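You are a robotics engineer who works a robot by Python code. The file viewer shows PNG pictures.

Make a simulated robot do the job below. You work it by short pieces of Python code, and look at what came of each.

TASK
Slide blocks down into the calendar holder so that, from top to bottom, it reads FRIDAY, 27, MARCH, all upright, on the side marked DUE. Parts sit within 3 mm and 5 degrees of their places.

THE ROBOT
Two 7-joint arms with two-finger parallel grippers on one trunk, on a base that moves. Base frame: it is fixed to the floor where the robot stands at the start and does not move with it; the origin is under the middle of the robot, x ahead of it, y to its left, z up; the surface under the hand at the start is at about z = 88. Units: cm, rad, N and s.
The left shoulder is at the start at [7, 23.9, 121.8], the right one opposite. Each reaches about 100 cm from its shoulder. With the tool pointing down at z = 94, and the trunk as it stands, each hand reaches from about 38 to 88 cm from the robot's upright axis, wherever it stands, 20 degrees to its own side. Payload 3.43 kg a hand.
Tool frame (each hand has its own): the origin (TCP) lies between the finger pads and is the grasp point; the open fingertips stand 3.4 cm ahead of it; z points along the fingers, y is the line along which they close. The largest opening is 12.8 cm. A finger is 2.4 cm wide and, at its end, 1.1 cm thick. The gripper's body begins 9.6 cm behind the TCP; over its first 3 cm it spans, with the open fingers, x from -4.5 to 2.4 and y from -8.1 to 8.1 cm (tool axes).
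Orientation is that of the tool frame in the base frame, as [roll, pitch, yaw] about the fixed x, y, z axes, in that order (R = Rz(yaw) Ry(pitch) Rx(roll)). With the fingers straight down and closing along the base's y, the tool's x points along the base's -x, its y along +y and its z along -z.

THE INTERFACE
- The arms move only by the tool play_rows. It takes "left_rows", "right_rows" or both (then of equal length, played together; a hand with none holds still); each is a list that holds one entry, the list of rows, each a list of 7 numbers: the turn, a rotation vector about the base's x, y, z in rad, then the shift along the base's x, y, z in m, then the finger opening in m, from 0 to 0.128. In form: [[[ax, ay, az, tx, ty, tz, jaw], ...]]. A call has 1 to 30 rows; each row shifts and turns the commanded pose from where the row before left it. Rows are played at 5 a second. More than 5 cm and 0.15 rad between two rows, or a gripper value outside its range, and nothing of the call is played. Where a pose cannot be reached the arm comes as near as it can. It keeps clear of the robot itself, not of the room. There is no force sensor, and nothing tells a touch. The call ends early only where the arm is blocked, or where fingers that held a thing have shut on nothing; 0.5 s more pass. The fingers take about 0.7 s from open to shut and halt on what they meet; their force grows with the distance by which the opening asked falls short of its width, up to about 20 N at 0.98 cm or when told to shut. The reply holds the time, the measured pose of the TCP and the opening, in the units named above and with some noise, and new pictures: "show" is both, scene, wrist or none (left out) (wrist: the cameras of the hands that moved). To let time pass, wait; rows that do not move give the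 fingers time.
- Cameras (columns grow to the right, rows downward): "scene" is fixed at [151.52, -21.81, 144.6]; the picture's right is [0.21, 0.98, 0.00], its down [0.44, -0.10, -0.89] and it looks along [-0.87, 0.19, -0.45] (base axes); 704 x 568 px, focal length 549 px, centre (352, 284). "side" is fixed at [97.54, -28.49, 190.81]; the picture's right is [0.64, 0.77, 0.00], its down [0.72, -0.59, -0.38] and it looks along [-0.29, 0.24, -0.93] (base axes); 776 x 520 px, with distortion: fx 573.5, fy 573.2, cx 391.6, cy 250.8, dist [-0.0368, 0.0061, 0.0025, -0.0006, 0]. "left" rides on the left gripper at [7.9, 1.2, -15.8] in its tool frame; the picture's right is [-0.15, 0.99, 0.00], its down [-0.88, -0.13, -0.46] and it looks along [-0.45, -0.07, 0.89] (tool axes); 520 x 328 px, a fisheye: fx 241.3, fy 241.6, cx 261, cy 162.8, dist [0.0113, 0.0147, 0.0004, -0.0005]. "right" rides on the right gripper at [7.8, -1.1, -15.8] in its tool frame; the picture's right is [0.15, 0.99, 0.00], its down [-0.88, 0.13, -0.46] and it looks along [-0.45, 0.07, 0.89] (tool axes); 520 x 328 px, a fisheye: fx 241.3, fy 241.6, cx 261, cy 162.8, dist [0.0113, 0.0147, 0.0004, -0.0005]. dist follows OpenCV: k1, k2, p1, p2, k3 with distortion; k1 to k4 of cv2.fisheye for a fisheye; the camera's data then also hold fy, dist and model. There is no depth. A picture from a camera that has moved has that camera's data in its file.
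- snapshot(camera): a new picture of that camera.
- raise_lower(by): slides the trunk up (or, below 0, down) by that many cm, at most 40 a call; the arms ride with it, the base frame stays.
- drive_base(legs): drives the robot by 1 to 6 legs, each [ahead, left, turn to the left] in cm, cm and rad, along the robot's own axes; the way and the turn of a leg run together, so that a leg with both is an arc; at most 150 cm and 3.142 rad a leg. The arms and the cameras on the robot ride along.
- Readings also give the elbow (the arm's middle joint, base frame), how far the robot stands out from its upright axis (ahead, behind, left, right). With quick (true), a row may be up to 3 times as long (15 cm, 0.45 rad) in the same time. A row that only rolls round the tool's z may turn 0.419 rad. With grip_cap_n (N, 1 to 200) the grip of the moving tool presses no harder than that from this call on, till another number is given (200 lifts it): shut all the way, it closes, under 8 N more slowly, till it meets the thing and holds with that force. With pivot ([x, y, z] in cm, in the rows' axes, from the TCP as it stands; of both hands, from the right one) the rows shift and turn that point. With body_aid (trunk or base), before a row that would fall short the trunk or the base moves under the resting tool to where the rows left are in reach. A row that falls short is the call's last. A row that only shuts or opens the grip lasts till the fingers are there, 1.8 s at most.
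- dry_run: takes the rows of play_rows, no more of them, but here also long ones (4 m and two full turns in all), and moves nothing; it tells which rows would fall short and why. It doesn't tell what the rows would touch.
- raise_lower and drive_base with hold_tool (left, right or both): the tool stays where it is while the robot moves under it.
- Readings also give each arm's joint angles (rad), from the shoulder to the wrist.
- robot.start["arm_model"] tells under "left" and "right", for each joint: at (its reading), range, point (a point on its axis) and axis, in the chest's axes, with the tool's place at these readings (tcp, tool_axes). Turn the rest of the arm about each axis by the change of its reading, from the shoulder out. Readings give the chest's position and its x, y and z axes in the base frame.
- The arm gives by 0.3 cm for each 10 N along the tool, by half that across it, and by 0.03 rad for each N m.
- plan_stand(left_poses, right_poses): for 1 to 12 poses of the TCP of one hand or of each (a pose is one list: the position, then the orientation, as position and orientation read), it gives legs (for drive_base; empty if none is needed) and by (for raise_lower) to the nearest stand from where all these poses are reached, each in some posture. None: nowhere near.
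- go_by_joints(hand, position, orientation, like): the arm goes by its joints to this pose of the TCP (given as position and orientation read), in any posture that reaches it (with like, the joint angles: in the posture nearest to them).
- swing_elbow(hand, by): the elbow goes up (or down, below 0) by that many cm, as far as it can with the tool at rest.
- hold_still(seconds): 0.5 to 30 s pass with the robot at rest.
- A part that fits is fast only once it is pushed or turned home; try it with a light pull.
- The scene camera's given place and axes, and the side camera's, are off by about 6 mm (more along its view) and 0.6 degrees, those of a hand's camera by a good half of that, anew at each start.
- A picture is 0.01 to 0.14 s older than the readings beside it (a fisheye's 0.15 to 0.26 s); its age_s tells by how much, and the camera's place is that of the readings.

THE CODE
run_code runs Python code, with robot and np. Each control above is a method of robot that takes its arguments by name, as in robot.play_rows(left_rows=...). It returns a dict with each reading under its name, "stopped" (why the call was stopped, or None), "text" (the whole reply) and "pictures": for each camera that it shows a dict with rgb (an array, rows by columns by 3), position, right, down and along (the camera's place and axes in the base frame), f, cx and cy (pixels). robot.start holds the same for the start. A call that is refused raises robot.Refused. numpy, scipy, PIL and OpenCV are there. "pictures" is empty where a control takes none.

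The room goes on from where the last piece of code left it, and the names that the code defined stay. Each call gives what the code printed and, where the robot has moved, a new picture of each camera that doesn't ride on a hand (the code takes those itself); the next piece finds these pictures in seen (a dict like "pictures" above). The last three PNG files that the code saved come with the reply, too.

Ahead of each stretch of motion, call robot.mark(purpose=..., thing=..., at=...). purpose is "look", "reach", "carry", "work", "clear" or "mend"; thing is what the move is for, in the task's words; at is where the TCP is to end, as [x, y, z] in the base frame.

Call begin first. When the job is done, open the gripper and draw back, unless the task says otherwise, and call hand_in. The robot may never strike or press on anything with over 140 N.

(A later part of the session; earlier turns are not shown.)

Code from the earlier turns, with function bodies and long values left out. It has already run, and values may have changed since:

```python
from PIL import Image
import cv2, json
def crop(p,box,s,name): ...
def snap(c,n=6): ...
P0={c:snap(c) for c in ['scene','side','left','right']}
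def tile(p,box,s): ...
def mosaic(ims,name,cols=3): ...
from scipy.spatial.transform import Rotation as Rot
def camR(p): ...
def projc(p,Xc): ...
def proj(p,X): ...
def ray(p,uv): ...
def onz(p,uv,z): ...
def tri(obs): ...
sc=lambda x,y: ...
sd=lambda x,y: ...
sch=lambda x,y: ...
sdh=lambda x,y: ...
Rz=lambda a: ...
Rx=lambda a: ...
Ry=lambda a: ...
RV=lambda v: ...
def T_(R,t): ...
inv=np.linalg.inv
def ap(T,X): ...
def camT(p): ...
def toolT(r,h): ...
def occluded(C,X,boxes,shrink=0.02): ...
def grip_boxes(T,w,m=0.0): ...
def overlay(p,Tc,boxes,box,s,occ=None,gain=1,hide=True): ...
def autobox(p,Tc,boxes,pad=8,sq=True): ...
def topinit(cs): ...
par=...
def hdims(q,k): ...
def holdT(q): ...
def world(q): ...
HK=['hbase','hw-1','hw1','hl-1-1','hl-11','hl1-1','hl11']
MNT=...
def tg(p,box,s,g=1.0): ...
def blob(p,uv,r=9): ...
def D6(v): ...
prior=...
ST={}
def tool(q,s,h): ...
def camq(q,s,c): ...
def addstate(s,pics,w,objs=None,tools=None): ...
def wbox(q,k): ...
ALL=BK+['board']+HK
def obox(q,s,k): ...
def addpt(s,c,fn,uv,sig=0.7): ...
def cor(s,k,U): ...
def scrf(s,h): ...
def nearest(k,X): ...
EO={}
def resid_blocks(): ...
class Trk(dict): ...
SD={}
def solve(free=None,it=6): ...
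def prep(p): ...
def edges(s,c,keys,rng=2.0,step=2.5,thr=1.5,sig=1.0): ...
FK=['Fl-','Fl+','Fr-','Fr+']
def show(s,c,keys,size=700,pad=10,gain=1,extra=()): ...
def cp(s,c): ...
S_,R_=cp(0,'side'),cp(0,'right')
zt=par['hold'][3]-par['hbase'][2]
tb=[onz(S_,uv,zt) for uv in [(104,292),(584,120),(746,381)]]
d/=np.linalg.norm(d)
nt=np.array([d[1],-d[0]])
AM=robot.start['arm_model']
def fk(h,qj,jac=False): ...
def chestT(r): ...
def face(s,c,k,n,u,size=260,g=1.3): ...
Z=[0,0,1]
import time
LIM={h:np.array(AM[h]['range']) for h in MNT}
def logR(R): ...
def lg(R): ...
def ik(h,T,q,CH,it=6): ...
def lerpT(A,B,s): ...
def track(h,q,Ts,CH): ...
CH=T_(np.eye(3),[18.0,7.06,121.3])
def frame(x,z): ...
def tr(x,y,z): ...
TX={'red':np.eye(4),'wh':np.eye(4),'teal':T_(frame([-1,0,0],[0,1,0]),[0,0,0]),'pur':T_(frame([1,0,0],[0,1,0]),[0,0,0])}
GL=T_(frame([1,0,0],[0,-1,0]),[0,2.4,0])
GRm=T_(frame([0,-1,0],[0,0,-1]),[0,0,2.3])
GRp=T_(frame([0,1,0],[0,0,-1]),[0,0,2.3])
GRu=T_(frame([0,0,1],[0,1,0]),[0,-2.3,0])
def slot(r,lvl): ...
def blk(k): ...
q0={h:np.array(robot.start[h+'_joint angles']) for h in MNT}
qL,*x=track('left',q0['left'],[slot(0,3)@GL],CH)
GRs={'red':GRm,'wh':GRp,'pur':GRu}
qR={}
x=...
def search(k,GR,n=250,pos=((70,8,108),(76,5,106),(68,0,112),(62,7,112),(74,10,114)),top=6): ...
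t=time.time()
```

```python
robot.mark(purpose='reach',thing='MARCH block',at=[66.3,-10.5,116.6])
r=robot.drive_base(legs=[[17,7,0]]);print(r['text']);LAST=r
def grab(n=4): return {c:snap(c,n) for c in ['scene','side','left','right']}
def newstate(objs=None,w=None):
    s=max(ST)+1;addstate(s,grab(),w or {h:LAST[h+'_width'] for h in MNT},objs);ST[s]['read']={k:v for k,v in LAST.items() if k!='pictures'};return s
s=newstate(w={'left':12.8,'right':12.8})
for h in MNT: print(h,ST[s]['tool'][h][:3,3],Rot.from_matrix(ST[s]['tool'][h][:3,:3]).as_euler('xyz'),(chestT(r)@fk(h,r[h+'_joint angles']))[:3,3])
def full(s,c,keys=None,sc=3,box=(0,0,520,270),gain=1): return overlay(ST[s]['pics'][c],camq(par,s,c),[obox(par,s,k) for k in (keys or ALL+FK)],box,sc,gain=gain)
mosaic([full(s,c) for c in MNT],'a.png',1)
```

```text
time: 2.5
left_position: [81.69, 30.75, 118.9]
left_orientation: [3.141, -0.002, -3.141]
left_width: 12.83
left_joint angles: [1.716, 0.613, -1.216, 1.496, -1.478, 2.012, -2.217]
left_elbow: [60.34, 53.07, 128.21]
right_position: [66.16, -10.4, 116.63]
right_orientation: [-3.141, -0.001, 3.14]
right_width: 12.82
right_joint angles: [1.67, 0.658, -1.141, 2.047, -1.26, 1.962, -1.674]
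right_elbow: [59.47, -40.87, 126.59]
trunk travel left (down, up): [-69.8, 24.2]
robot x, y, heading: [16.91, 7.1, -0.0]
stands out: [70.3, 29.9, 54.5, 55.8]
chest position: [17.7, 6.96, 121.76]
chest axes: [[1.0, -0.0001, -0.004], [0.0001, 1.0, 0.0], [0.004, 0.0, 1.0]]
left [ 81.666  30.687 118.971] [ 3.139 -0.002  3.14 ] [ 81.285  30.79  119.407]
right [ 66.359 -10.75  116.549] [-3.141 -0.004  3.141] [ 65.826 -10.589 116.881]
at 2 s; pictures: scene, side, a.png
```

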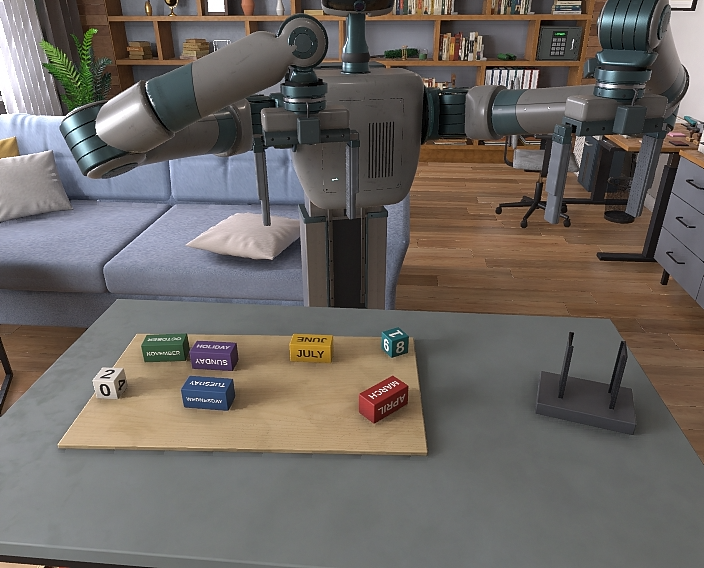

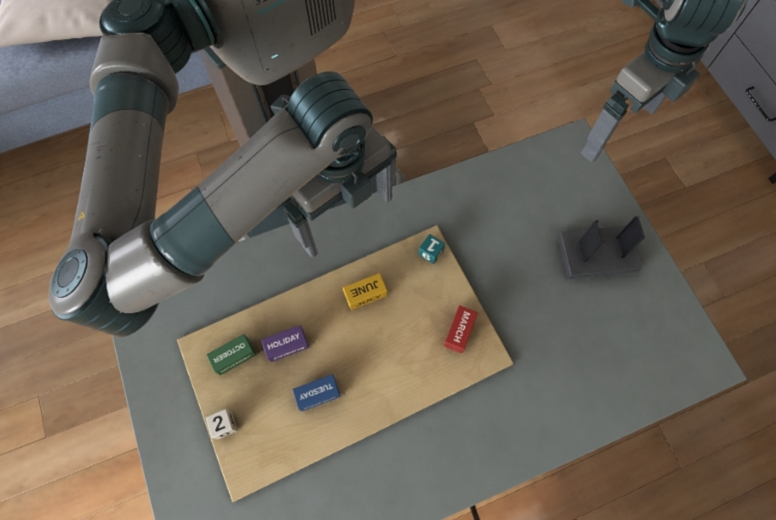

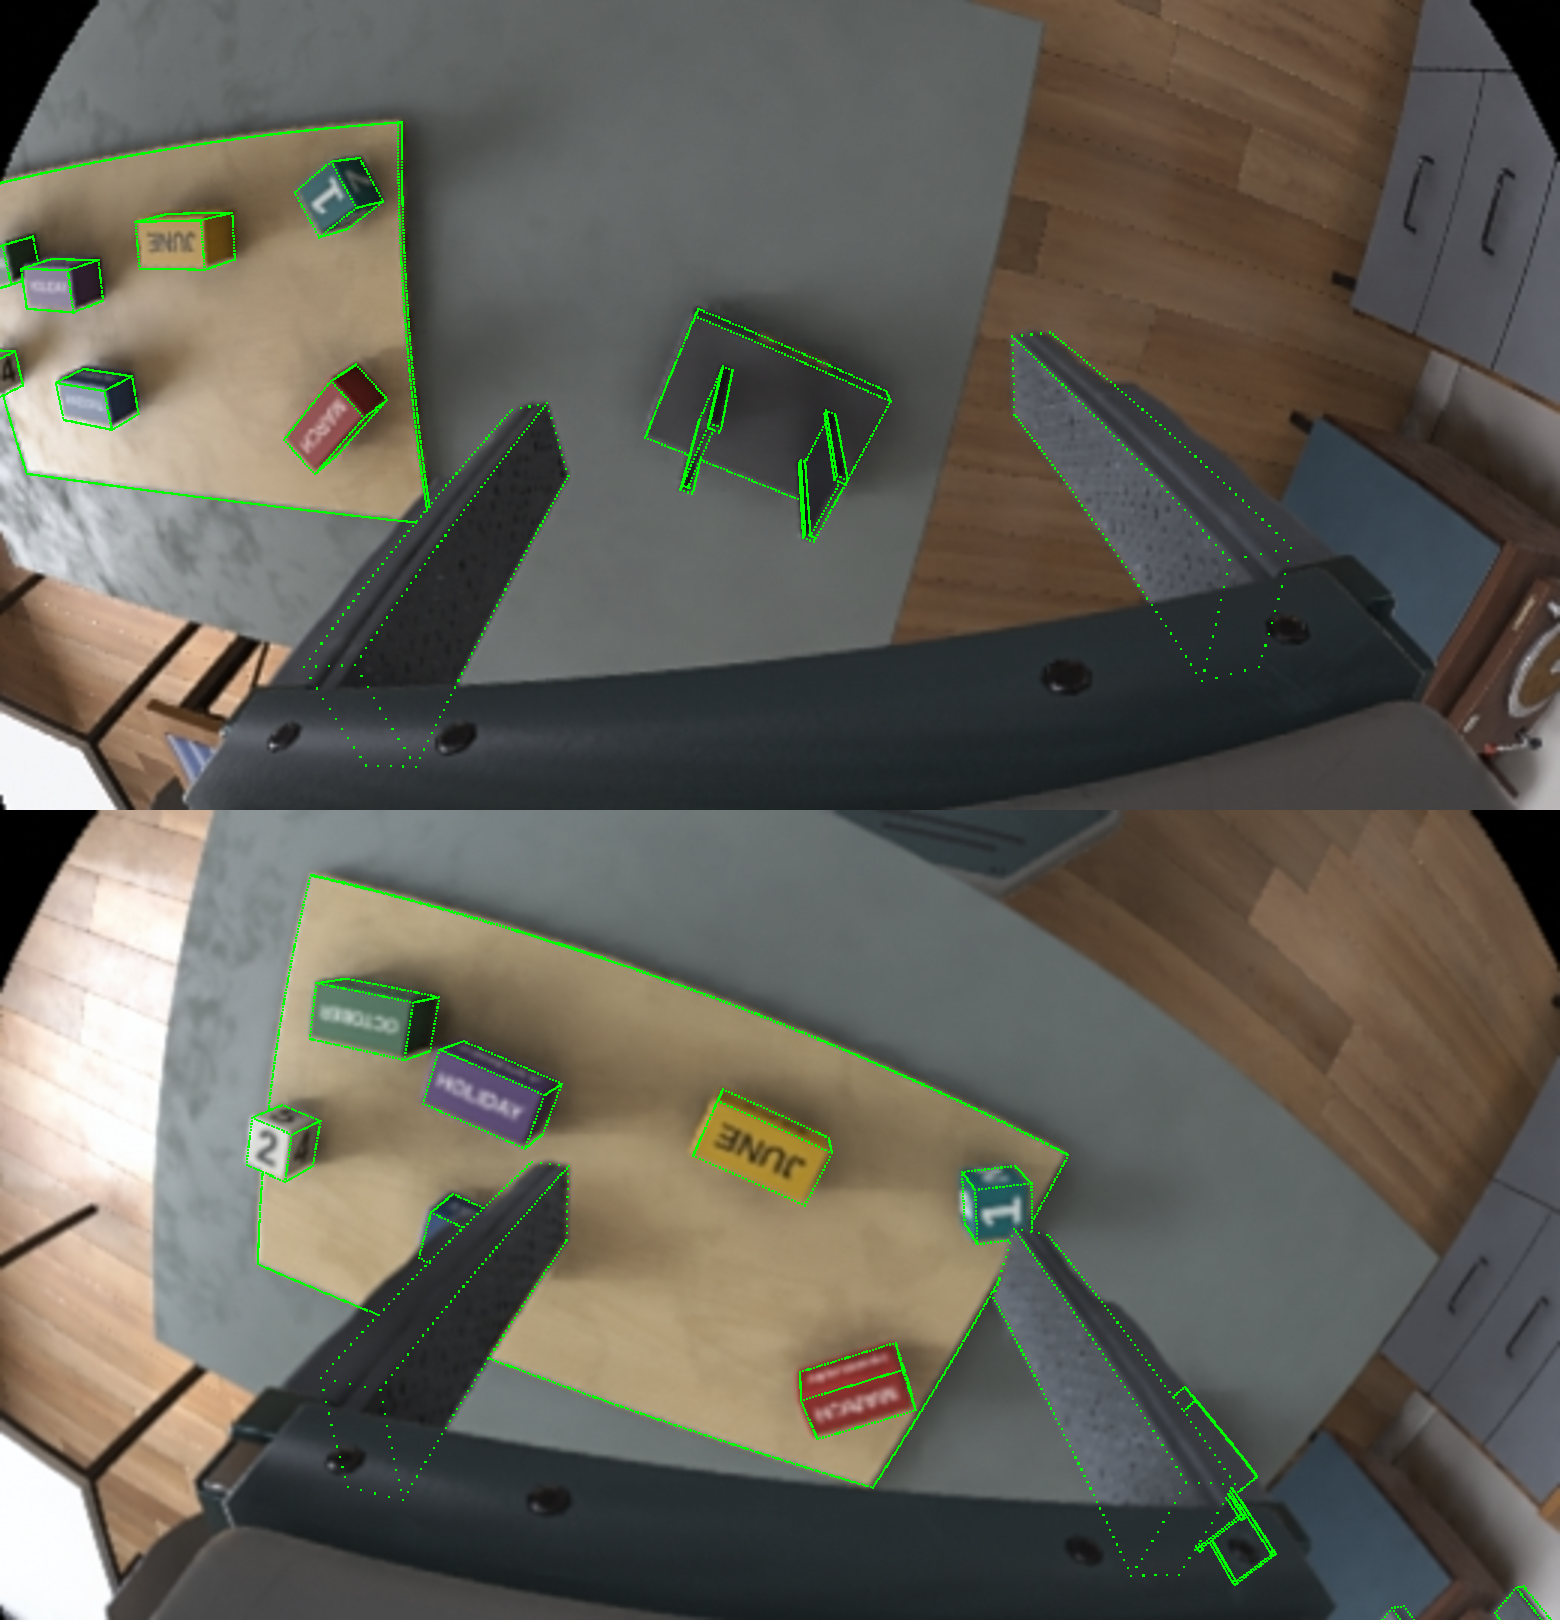

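```python
print([robot.snapshot(camera='right')['pictures']['right']['position'] for _ in range(3)])
def avgtool(s,r):
    for h in MNT:
        ST[s]['tool'][h]=lerpT(camT(ST[s]['pics'][h])@inv(MNT[h]),toolT(r,h),0.5);prior['t_%s_%s'%(s,h)]=(np.zeros(6),np.array([.09,.09,.09,.0015,.0015,.0015]))
avgtool(0,robot.start);avgtool(1,LAST)
for i,rng in enumerate((2.5,1.5,1.5)):
    for c in MNT: edges(1,c,ALL+FK,rng)
    for c in('scene','side'): edges(1,c,FK,rng)
    print(solve())
for k in par: print(k,par[k],SD[k])
mosaic([tg(ST[1]['pics']['left'],(205,95,305,195),8,1.6),show(1,'left',HK,800,gain=2),face(1,'left','teal',[0,1,0],Z)],'a.png',2)
def rowsT(A,Ts,w):
    R=[]
    for B in Ts: R.append(list(logR(B[:3,:3]@A[:3,:3].T))+list((B[:3,3]-A[:3,3])/100)+[w/100]);A=B
    return [R]
CMD={h:tool(par,1,h) for h in MNT}
def hpose(zR,zL,p):
    n=-np.array(zR,float);n/=np.linalg.norm(n);u=-np.array(zL,float);u-=n*(u@n);u/=np.linalg.norm(u);return T_(np.array([np.cross(u,n),u,n]).T,p)
HB=hpose([0.45,0.28,-0.85],[-0.2,-0.88,-0.42],[79,4,106]);print(HB)
print(robot.dry_run(right_rows=rowsT(CMD['right'],[tr(0,0,6)@blk('red')@GRm,blk('red')@GRm,tr(0,0,6)@blk('red')@GRm,HB@GRm,HB@GRm@tr(0,0,-8)],9))['text'])
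print(robot.dry_run(left_rows=rowsT(CMD['left'],[HB@GL@tr(0,0,-7),HB@GL,slot(0,3.3)@GL,slot(0,0)@GL],6))['text'])
print(robot.dry_run(right_rows=rowsT(CMD['right'],[tr(0,0,6)@blk('red')@GRm,HB@GRm,HB@GRm],7.1),left_rows=rowsT(CMD['left'],[CMD['left'],HB@GL@tr(0,0,-7),HB@GL],6))['text'])
print(robot.dry_run(right_rows=rowsT(CMD['right'],[tr(0,0,6)@blk('wh')@GRp,HB@GRp,HB@GRp],3.5),left_rows=rowsT(CMD['left'],[CMD['left'],HB@GL@tr(0,0,-7),HB@GL],6))['text'])
```

```text
[array([ 58.62, -11.83, 132.38]), array([ 58.62, -11.83, 132.38]), array([ 58.62, -11.83, 132.38])]
(np.float64(288.9), 2686)
(np.float64(226.6), 2682)
(np.float64(226.6), 2691)
red [86.264 -2.881 -1.08 ] [0.075 0.063 0.009]
pur [ 68.536 -28.423   1.252] [0.077 0.085 0.009]
wh [ 72.856 -44.787   1.284] [0.094 0.113 0.02 ]
teal [71.332  3.26   0.29 ] [0.072 0.058 0.019]
grn [ 64.139 -36.847   1.41 ] [0.086 0.099 0.01 ]
blu [ 78.919 -29.253   1.241] [0.082 0.088 0.011]
yel [ 69.962 -11.62    1.272] [0.07  0.066 0.008]
zb [88.721] [0.104]
dim [3.523 7.108 3.521] [0.014 0.03  0.023]
board [ 75.74  -21.287   1.325  26.379  14.885] [0.087 0.077 0.002 0.054 0.042]
hold [91.823 28.221  0.992 89.987] [0.084 0.074 0.004 0.109]
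hbase [ 6.841  4.464  2.031 -0.017] [0.031 0.025 0.053 0.049]
hwall [3.637 0.318 1.848 0.257 0.325 9.549] [0.041 0.045 0.071 0.074 0.044 0.131]
c_scene [ 0.086  0.057  0.333  0.002 -0.003  0.004] [0.173 0.171 0.175 0.002 0.002 0.001]
c_side [ 0.423  0.491  0.436 -0.001 -0.001  0.002] [0.151 0.191 0.179 0.002 0.002 0.001]
c_left [-0.008  0.516  1.245 -0.002  0.001  0.003] [0.021 0.044 0.072 0.002 0.001 0.001]
c_right [-0.194  0.035  0.237 -0.003 -0.002 -0.001] [0.025 0.046 0.073 0.002 0.001 0.001]
scr [  2.29    2.925   5.319 -10.357] [0.06  0.034 0.061 0.091]
fin [1.142 3.393 0.024] [0.012 0.059 0.015]
t_0_left [-0.045 -0.032  0.023  0.001 -0.     0.001] [0.054 0.057 0.062 0.001 0.001 0.001]
t_0_right [0.058 0.013 0.044 0.001 0.001 0.   ] [0.065 0.066 0.067 0.001 0.001 0.001]
t_1_left [ 0.007  0.004 -0.048  0.001 -0.    -0.001] [0.061 0.067 0.065 0.001 0.001 0.001]
t_1_right [-0.008  0.011 -0.028  0.    -0.    -0.   ] [0.056 0.056 0.063 0.001 0.001 0.001]
[[  0.868   0.21   -0.449  79.   ]
 [ -0.36    0.89   -0.28    4.   ]
 [  0.341   0.405   0.849 106.   ]
 [  0.      0.      0.      1.   ]]
every row is in reach
every row is in reach
every row is in reach
every row is in reach
at 2 s; pictures: scene, side, a.png
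```

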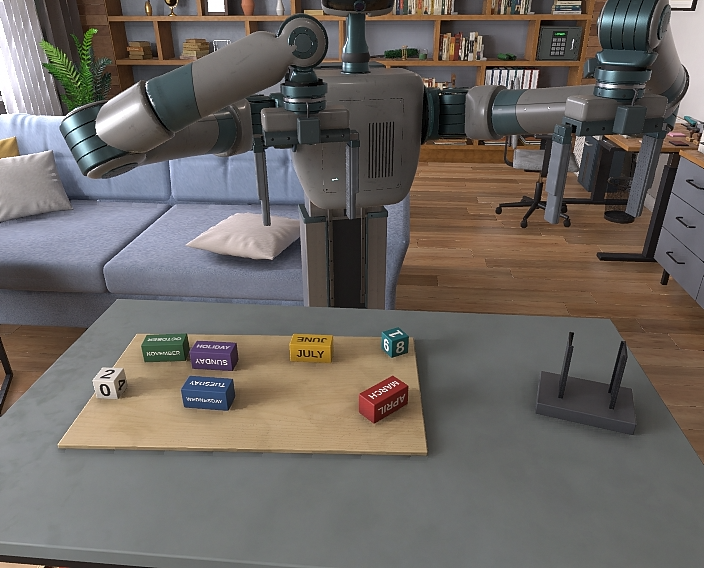

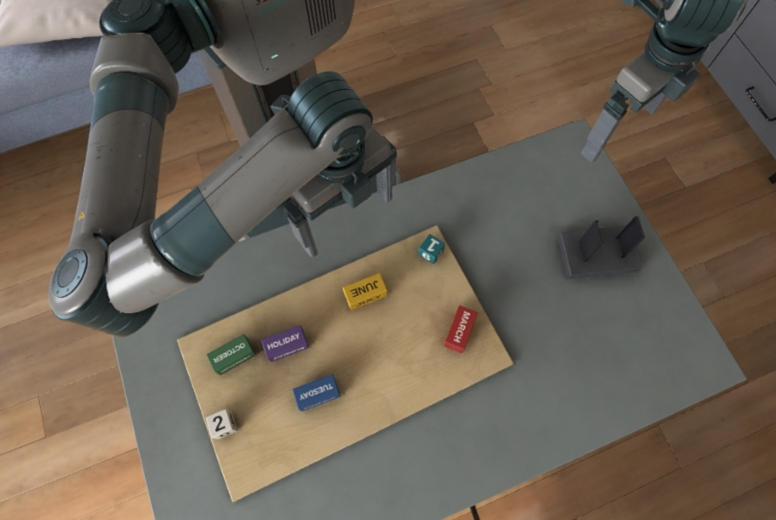

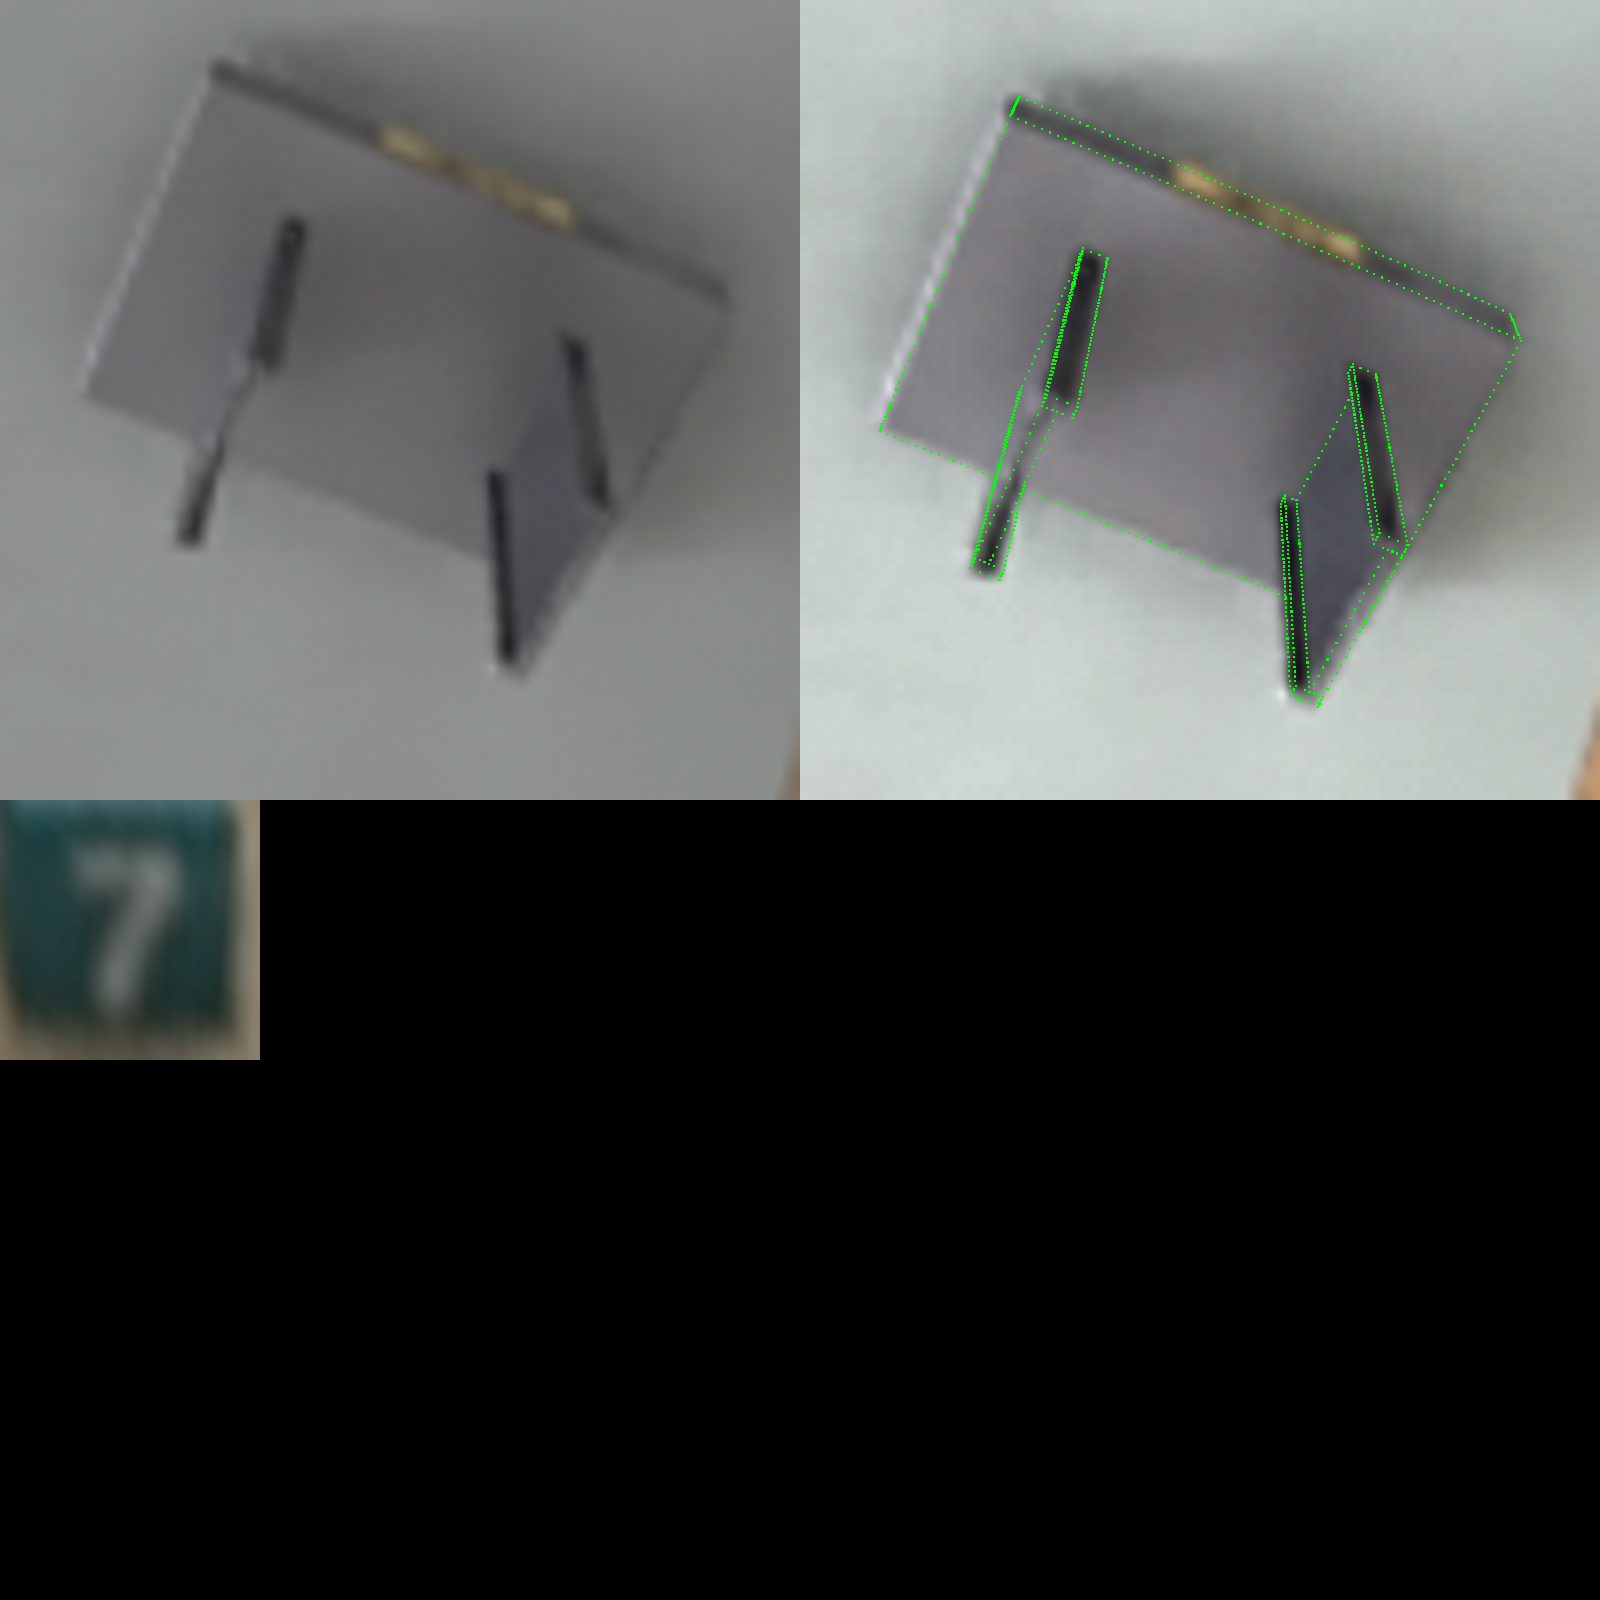

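```python
def dense(A,wps,w0,wmax=0.68):
    Ts=[A];ws=[w0]
    for wp in wps:
        B,v=wp[0],wp[1];w1=wp[2] if len(wp)>2 else ws[-1];wa=ws[-1]
        d=max(np.linalg.norm(B[:3,3]-A[:3,3])/v,np.linalg.norm(logR(B[:3,:3]@A[:3,:3].T))/wmax,wp[3] if len(wp)>3 else 0);n=max(1,int(np.ceil(d*50)))
        for i in range(1,n+1): Ts.append(lerpT(A,B,i/n));ws.append(wa+(w1-wa)*min(1,i/min(n,max(10,abs(w1-wa)*10))))
        A=B
    k=np.hanning(33)[1:-1];k/=k.sum();M=np.array([Ts[0]]*30+Ts+[Ts[-1]]*30)
    S=sum(k[i]*M[i:len(M)-30+i] for i in range(31));U,_,Vt=np.linalg.svd(S[:,:3,:3]);S[:,:3,:3]=U@Vt
    return S,np.array([ws[0]]*15+ws+[ws[-1]]*15)
JAW={'left':12.8,'right':12.8};LOG=[]
def plan(**hw):
    Dn={h:dense(CMD[h],w,JAW[h]) for h,w in hw.items()};N=max(int(np.ceil((len(d[0])-1)/10)) for d in Dn.values());rows={};end={}
    for h,(S,ws) in Dn.items():
        A=CMD[h];R=[]
        for i in range(1,N+1):
            j=int(round(i/N*(len(S)-1)));B=S[j];R.append([float(x) for x in list(logR(B[:3,:3]@A[:3,:3].T))+list((B[:3,3]-A[:3,3])/100)+[np.clip(ws[j]/100,0,.128)]]);A=B
        rows[h+'_rows']=[R];end[h]=(A,ws[-1])
    return rows,end,N
def report(r):
    global LAST;LAST=r;LOG.append(({h:CMD[h].copy() for h in MNT},{k:v for k,v in r.items() if k!='pictures'}))
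    print('t',r['time'],'stopped',r['stopped'],'chest',r['chest position'])
    for h in MNT:
        T=toolT(r,h);print(h,'pos',T[:3,3],'err',T[:3,3]-CMD[h][:3,3],logR(T[:3,:3]@CMD[h][:3,:3].T),'w',r[h+'_width'],'q',r[h+'_joint angles'],'elb',r[h+'_elbow'])
    if r['stopped']:print(r['text'])
def move(**hw):
    rows,end,N=plan(**hw);assert N<=30,N
    d=robot.dry_run(**rows)['text'];assert d.startswith('every row'),d
    r=robot.play_rows(**rows)
    for h,(A,w) in end.items():CMD[h]=A;JAW[h]=w
    print('rows',N);report(r);return r
def jaw(h,w,n=1,**kw):
    r=robot.play_rows(**{h+'_rows':[[[0,0,0,0,0,0,w/100]]*n]},**kw);JAW[h]=w;report(r);return r
g=blk('red')@GRm
robot.mark(purpose='reach',thing='MARCH block',at=g[:3,3].round(1).tolist())
r=move(right=[(tr(0,0,6.5)@g,18,9.5),(g,7)],left=[(HB@GL@tr(0,0,-14),18,6.0)])
s=newstate();avgtool(s,LAST)
mosaic([full(s,c) for c in MNT],'a.png',1)
```

```text
rows 23
t 8.3 stopped None chest [17.72, 7.01, 121.75]
left pos [ 82.31  18.66 112.65] err [-0.138  0.063  0.016] [ 0.002  0.    -0.   ] w 6.04 q [1.761, 0.716, -1.881, 1.388, -0.216, 1.14, -0.367] elb [58.0, 56.73, 127.29]
right pos [86.23 -2.96 92.83] err [-0.034 -0.079  0.048] [ 0.001  0.003 -0.   ] w 9.6 q [1.496, 0.377, -1.581, 1.384, -1.634, 1.518, -2.623] elb [65.07, -29.76, 118.92]
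at 8 s; pictures: scene, side, a.png
```

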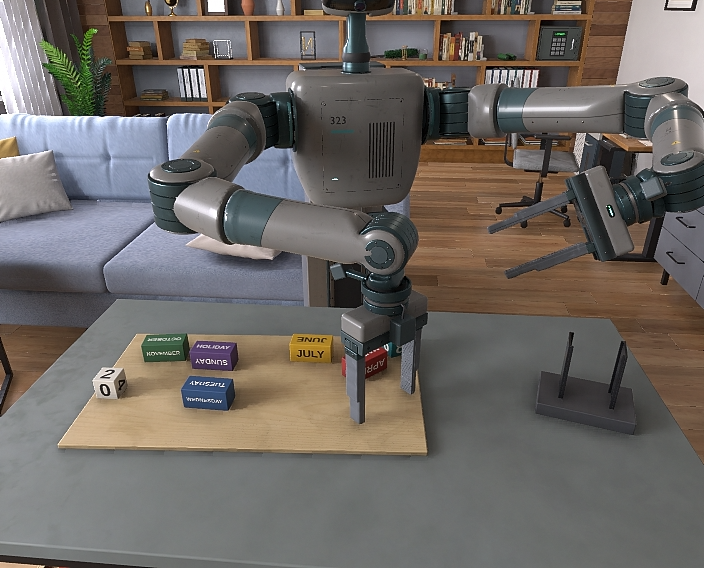

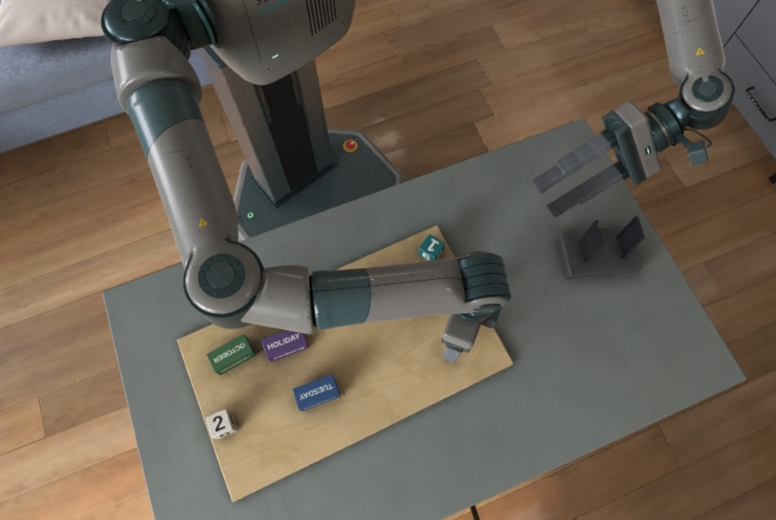

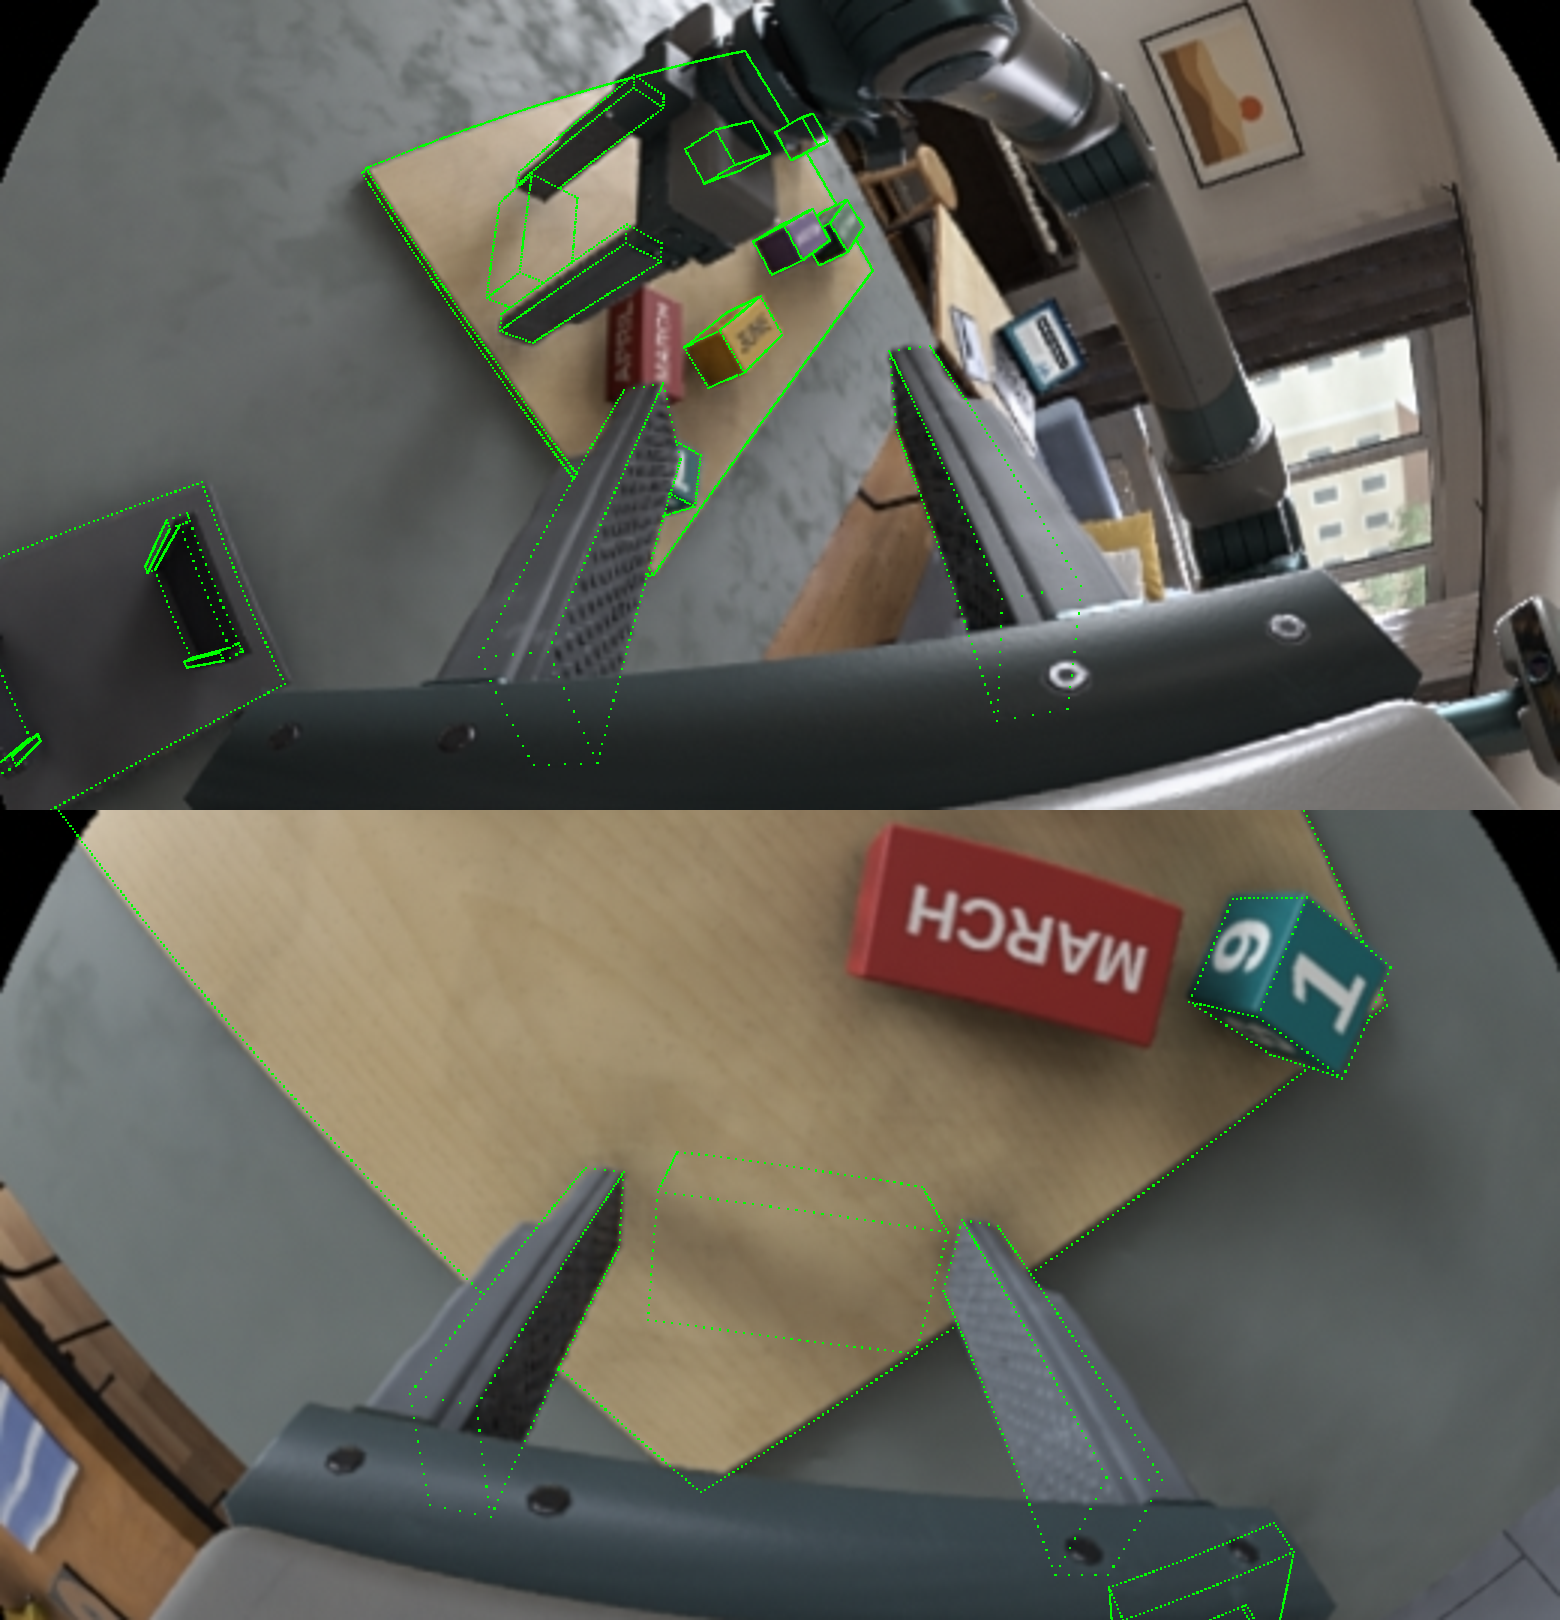

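```python
def flat(name,k): return lambda q,s:(T_(Rz(q[name][2]),[q[name][0],q[name][1],q['zb'][0]+hdims(q,k)[2]]),hdims(q,k))
Rp=cp(2,'right');X=np.array([onz(Rp,(u/3,(v-810)/3),92.24) for u,v in[(1183,910),(893,823),(866,978),(1151,1047)]]);print(X)
d=(X[1]-X[0])+(X[2]-X[3]);par['red2']=np.array([*X.mean(0)[:2],np.arctan2(d[1],d[0])]);OBJ={'red':flat('red2','red')};ST[2]['objs']=dict(OBJ)
print(par['red2'])
def fit(s,keys=None,rngs=(2.5,1.5,1.5),fixedkeys=None,skip={}):
    keys=keys or ALL+FK
    for rng in rngs:
        for c in MNT: edges(s,c,[k for k in keys if k not in skip.get(c,[])],rng)
        for c in('scene','side'): edges(s,c,[k for k in (fixedkeys or FK) if k not in skip.get(c,[])],rng)
        print(solve(it=3))
fit(2,fixedkeys=FK+['red'],skip={'side':['red','Fr-','Fr+']})
def pr(*ks):
    for k in ks: print(k,par[k],SD[k])
pr(*par)
def rms(s):
    for (s_,c,k),(U,N,uv,sig) in EO.items():
        if s_==s:
            T,h=obox(par,s,k);e=((projc(P0[c],ap(inv(camq(par,s,c))@T,U*h))-uv)*N).sum(1);print(c,k,len(e),round(float(np.median(abs(e))),2),end=' | ')
    print()
rms(2)
cs=np.array([[i,j,1] for i,j in[(-1,-1),(1,-1),(1,1),(-1,1)]])
for k in('teal','yel'):
    T,h=obox(par,2,k);print(k,ap(inv(obox(par,2,'red')[0])@T,cs*h)[:,:2].round(2).tolist())
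print(inv(obox(par,2,'red')[0])@CMD['right'])
mosaic([show(2,'right',['red','teal'],800),show(2,'left',HK,800,gain=2)],'a.png')
```

```text
[[73.19  -1.304 92.24 ]
 [76.42  -7.611 92.24 ]
 [79.536 -5.957 92.24 ]
 [76.241  0.31  92.24 ]]
[76.346 -3.641 -1.092]
(np.float64(321.3), 3434)
(np.float64(296.0), 3440)
(np.float64(296.2), 3441)
red [86.239 -2.929 -1.08 ] [0.053 0.051 0.009]
pur [ 68.505 -28.458   1.251] [0.058 0.07  0.009]
wh [ 72.82  -44.819   1.284] [0.075 0.093 0.02 ]
teal [71.287  3.212  0.283] [0.049 0.046 0.01 ]
grn [ 64.108 -36.88    1.409] [0.066 0.082 0.01 ]
blu [ 78.889 -29.287   1.241] [0.061 0.072 0.011]
yel [ 69.938 -11.662   1.273] [0.05  0.055 0.008]
zb [88.752] [0.072]
dim [3.526 7.106 3.514] [0.012 0.022 0.015]
board [ 75.719 -21.338   1.324  26.365  14.898] [0.056 0.062 0.002 0.044 0.032]
hold [91.789 28.152  0.991 90.005] [0.059 0.058 0.003 0.079]
hbase [ 6.828  4.455  2.047 -0.001] [0.025 0.022 0.053 0.035]
hwall [3.675 0.278 1.868 0.256 0.361 9.652] [0.032 0.036 0.069 0.072 0.037 0.114]
c_scene [ 0.08   0.089  0.376  0.003 -0.004  0.004] [0.144 0.154 0.138 0.002 0.001 0.001]
c_side [ 0.426  0.57   0.427  0.    -0.001  0.002] [0.138 0.156 0.152 0.002 0.001 0.001]
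c_left [-0.007  0.521  1.207 -0.002  0.     0.003] [0.018 0.034 0.059 0.001 0.001 0.001]
c_right [-0.187  0.04   0.204 -0.004 -0.002 -0.   ] [0.022 0.036 0.059 0.001 0.001 0.001]
scr [  2.307   2.921   5.312 -10.4  ] [0.052 0.03  0.053 0.078]
fin [1.142 3.38  0.031] [0.011 0.051 0.011]
t_0_left [-0.032 -0.07   0.033  0.001  0.     0.   ] [0.048 0.05  0.057 0.001 0.001 0.001]
t_0_right [ 0.081 -0.016  0.053  0.001  0.001  0.   ] [0.062 0.058 0.065 0.001 0.001 0.001]
t_1_left [ 0.027 -0.043 -0.027  0.001  0.    -0.001] [0.05  0.056 0.061 0.001 0.001 0.001]
t_1_right [ 0.012 -0.022 -0.012  0.    -0.    -0.001] [0.05  0.048 0.058 0.001 0.001 0.001]
t_2_left [ 0.119  0.001 -0.119 -0.    -0.001  0.002] [0.052 0.057 0.057 0.001 0.001 0.001]
t_2_right [ 0.006  0.101  0.033 -0.001 -0.001  0.   ] [0.046 0.05  0.057 0.001 0.001 0.001]
red2 [76.31  -3.556 -1.091] [0.048 0.047 0.005]
left red 39 0.14 | left pur 11 0.17 | left teal 9 0.49 | left grn 8 0.14 | left yel 32 0.14 | left board 39 0.08 | left hbase 36 0.09 | left hw-1 26 0.17 | left hl-1-1 7 0.09 | left hl-11 5 0.17 | left Fl- 22 0.33 | left Fl+ 27 0.22 | left Fr- 15 0.22 | left Fr+ 18 0.29 | right red 102 0.13 | right teal 90 0.31 | right board 30 0.21 | right Fr- 27 0.13 | right Fr+ 27 0.06 | scene Fl- 24 0.14 | scene Fl+ 23 0.37 | scene Fr- 23 0.23 | scene Fr+ 18 0.14 | scene red 29 0.12 | side Fl- 25 0.13 | side Fl+ 26 0.08 | 
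teal [[-6.94, -3.4], [-6.26, 0.05], [-9.7, 0.73], [-10.39, -2.71]]
yel [[8.02, -10.63], [2.96, -5.64], [0.48, -8.16], [5.55, -13.14]]
[[ 0.011 -1.     0.     3.995]
 [-1.    -0.011  0.     9.142]
 [ 0.     0.    -1.     2.267]
 [ 0.     0.     0.     1.   ]]
at 8 s; pictures: a.png
```

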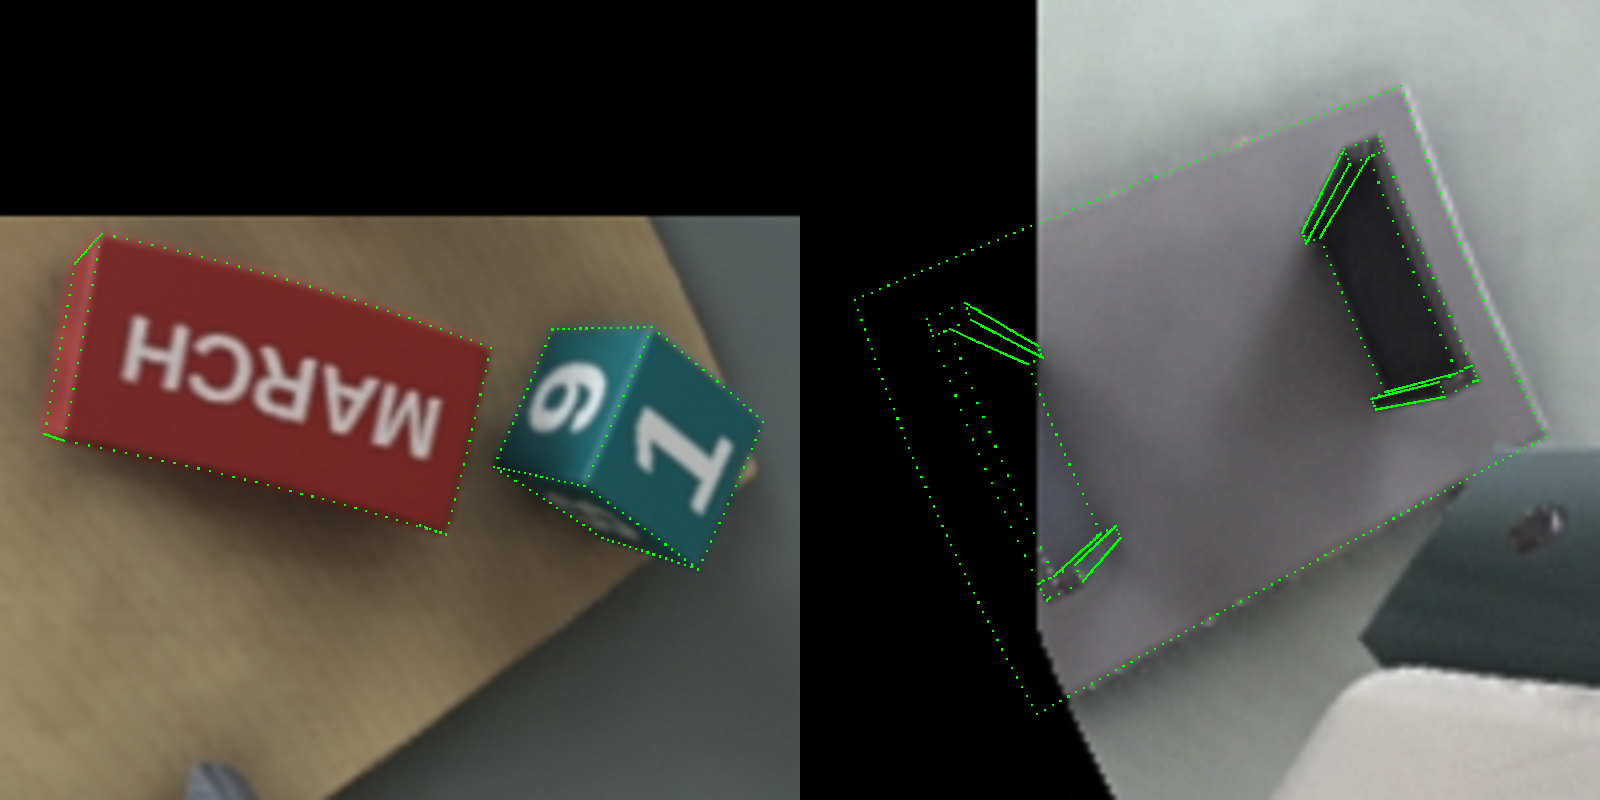

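```python
B=obox(par,2,'red')[0];g=B@GRm
robot.mark(purpose='mend',thing='MARCH block',at=g[:3,3].round(1).tolist())
r=move(right=[(B@tr(1.5,4,4.8)@GRm,14,8.6),(tr(0,0,4.4)@g,10),(g,6)])
s=newstate(OBJ);avgtool(s,LAST)
mosaic([full(s,c) for c in MNT],'a.png',1)
```

```text
rows 12
t 10.9 stopped None chest [17.69, 6.99, 121.75]
left pos [ 82.38  18.66 112.73] err [-0.068  0.063  0.096] [ 0.002  0.    -0.002] w 6.04 q [1.761, 0.716, -1.881, 1.384, -0.216, 1.143, -0.367] elb [58.02, 56.8, 127.47]
right pos [76.22 -3.65 92.83] err [-0.09  -0.094  0.015] [-0.     0.002  0.003] w 8.55 q [1.482, 0.508, -1.583, 1.787, -1.663, 1.531, -2.342] elb [62.65, -34.82, 118.14]
at 11 s; pictures: scene, side, a.png
```

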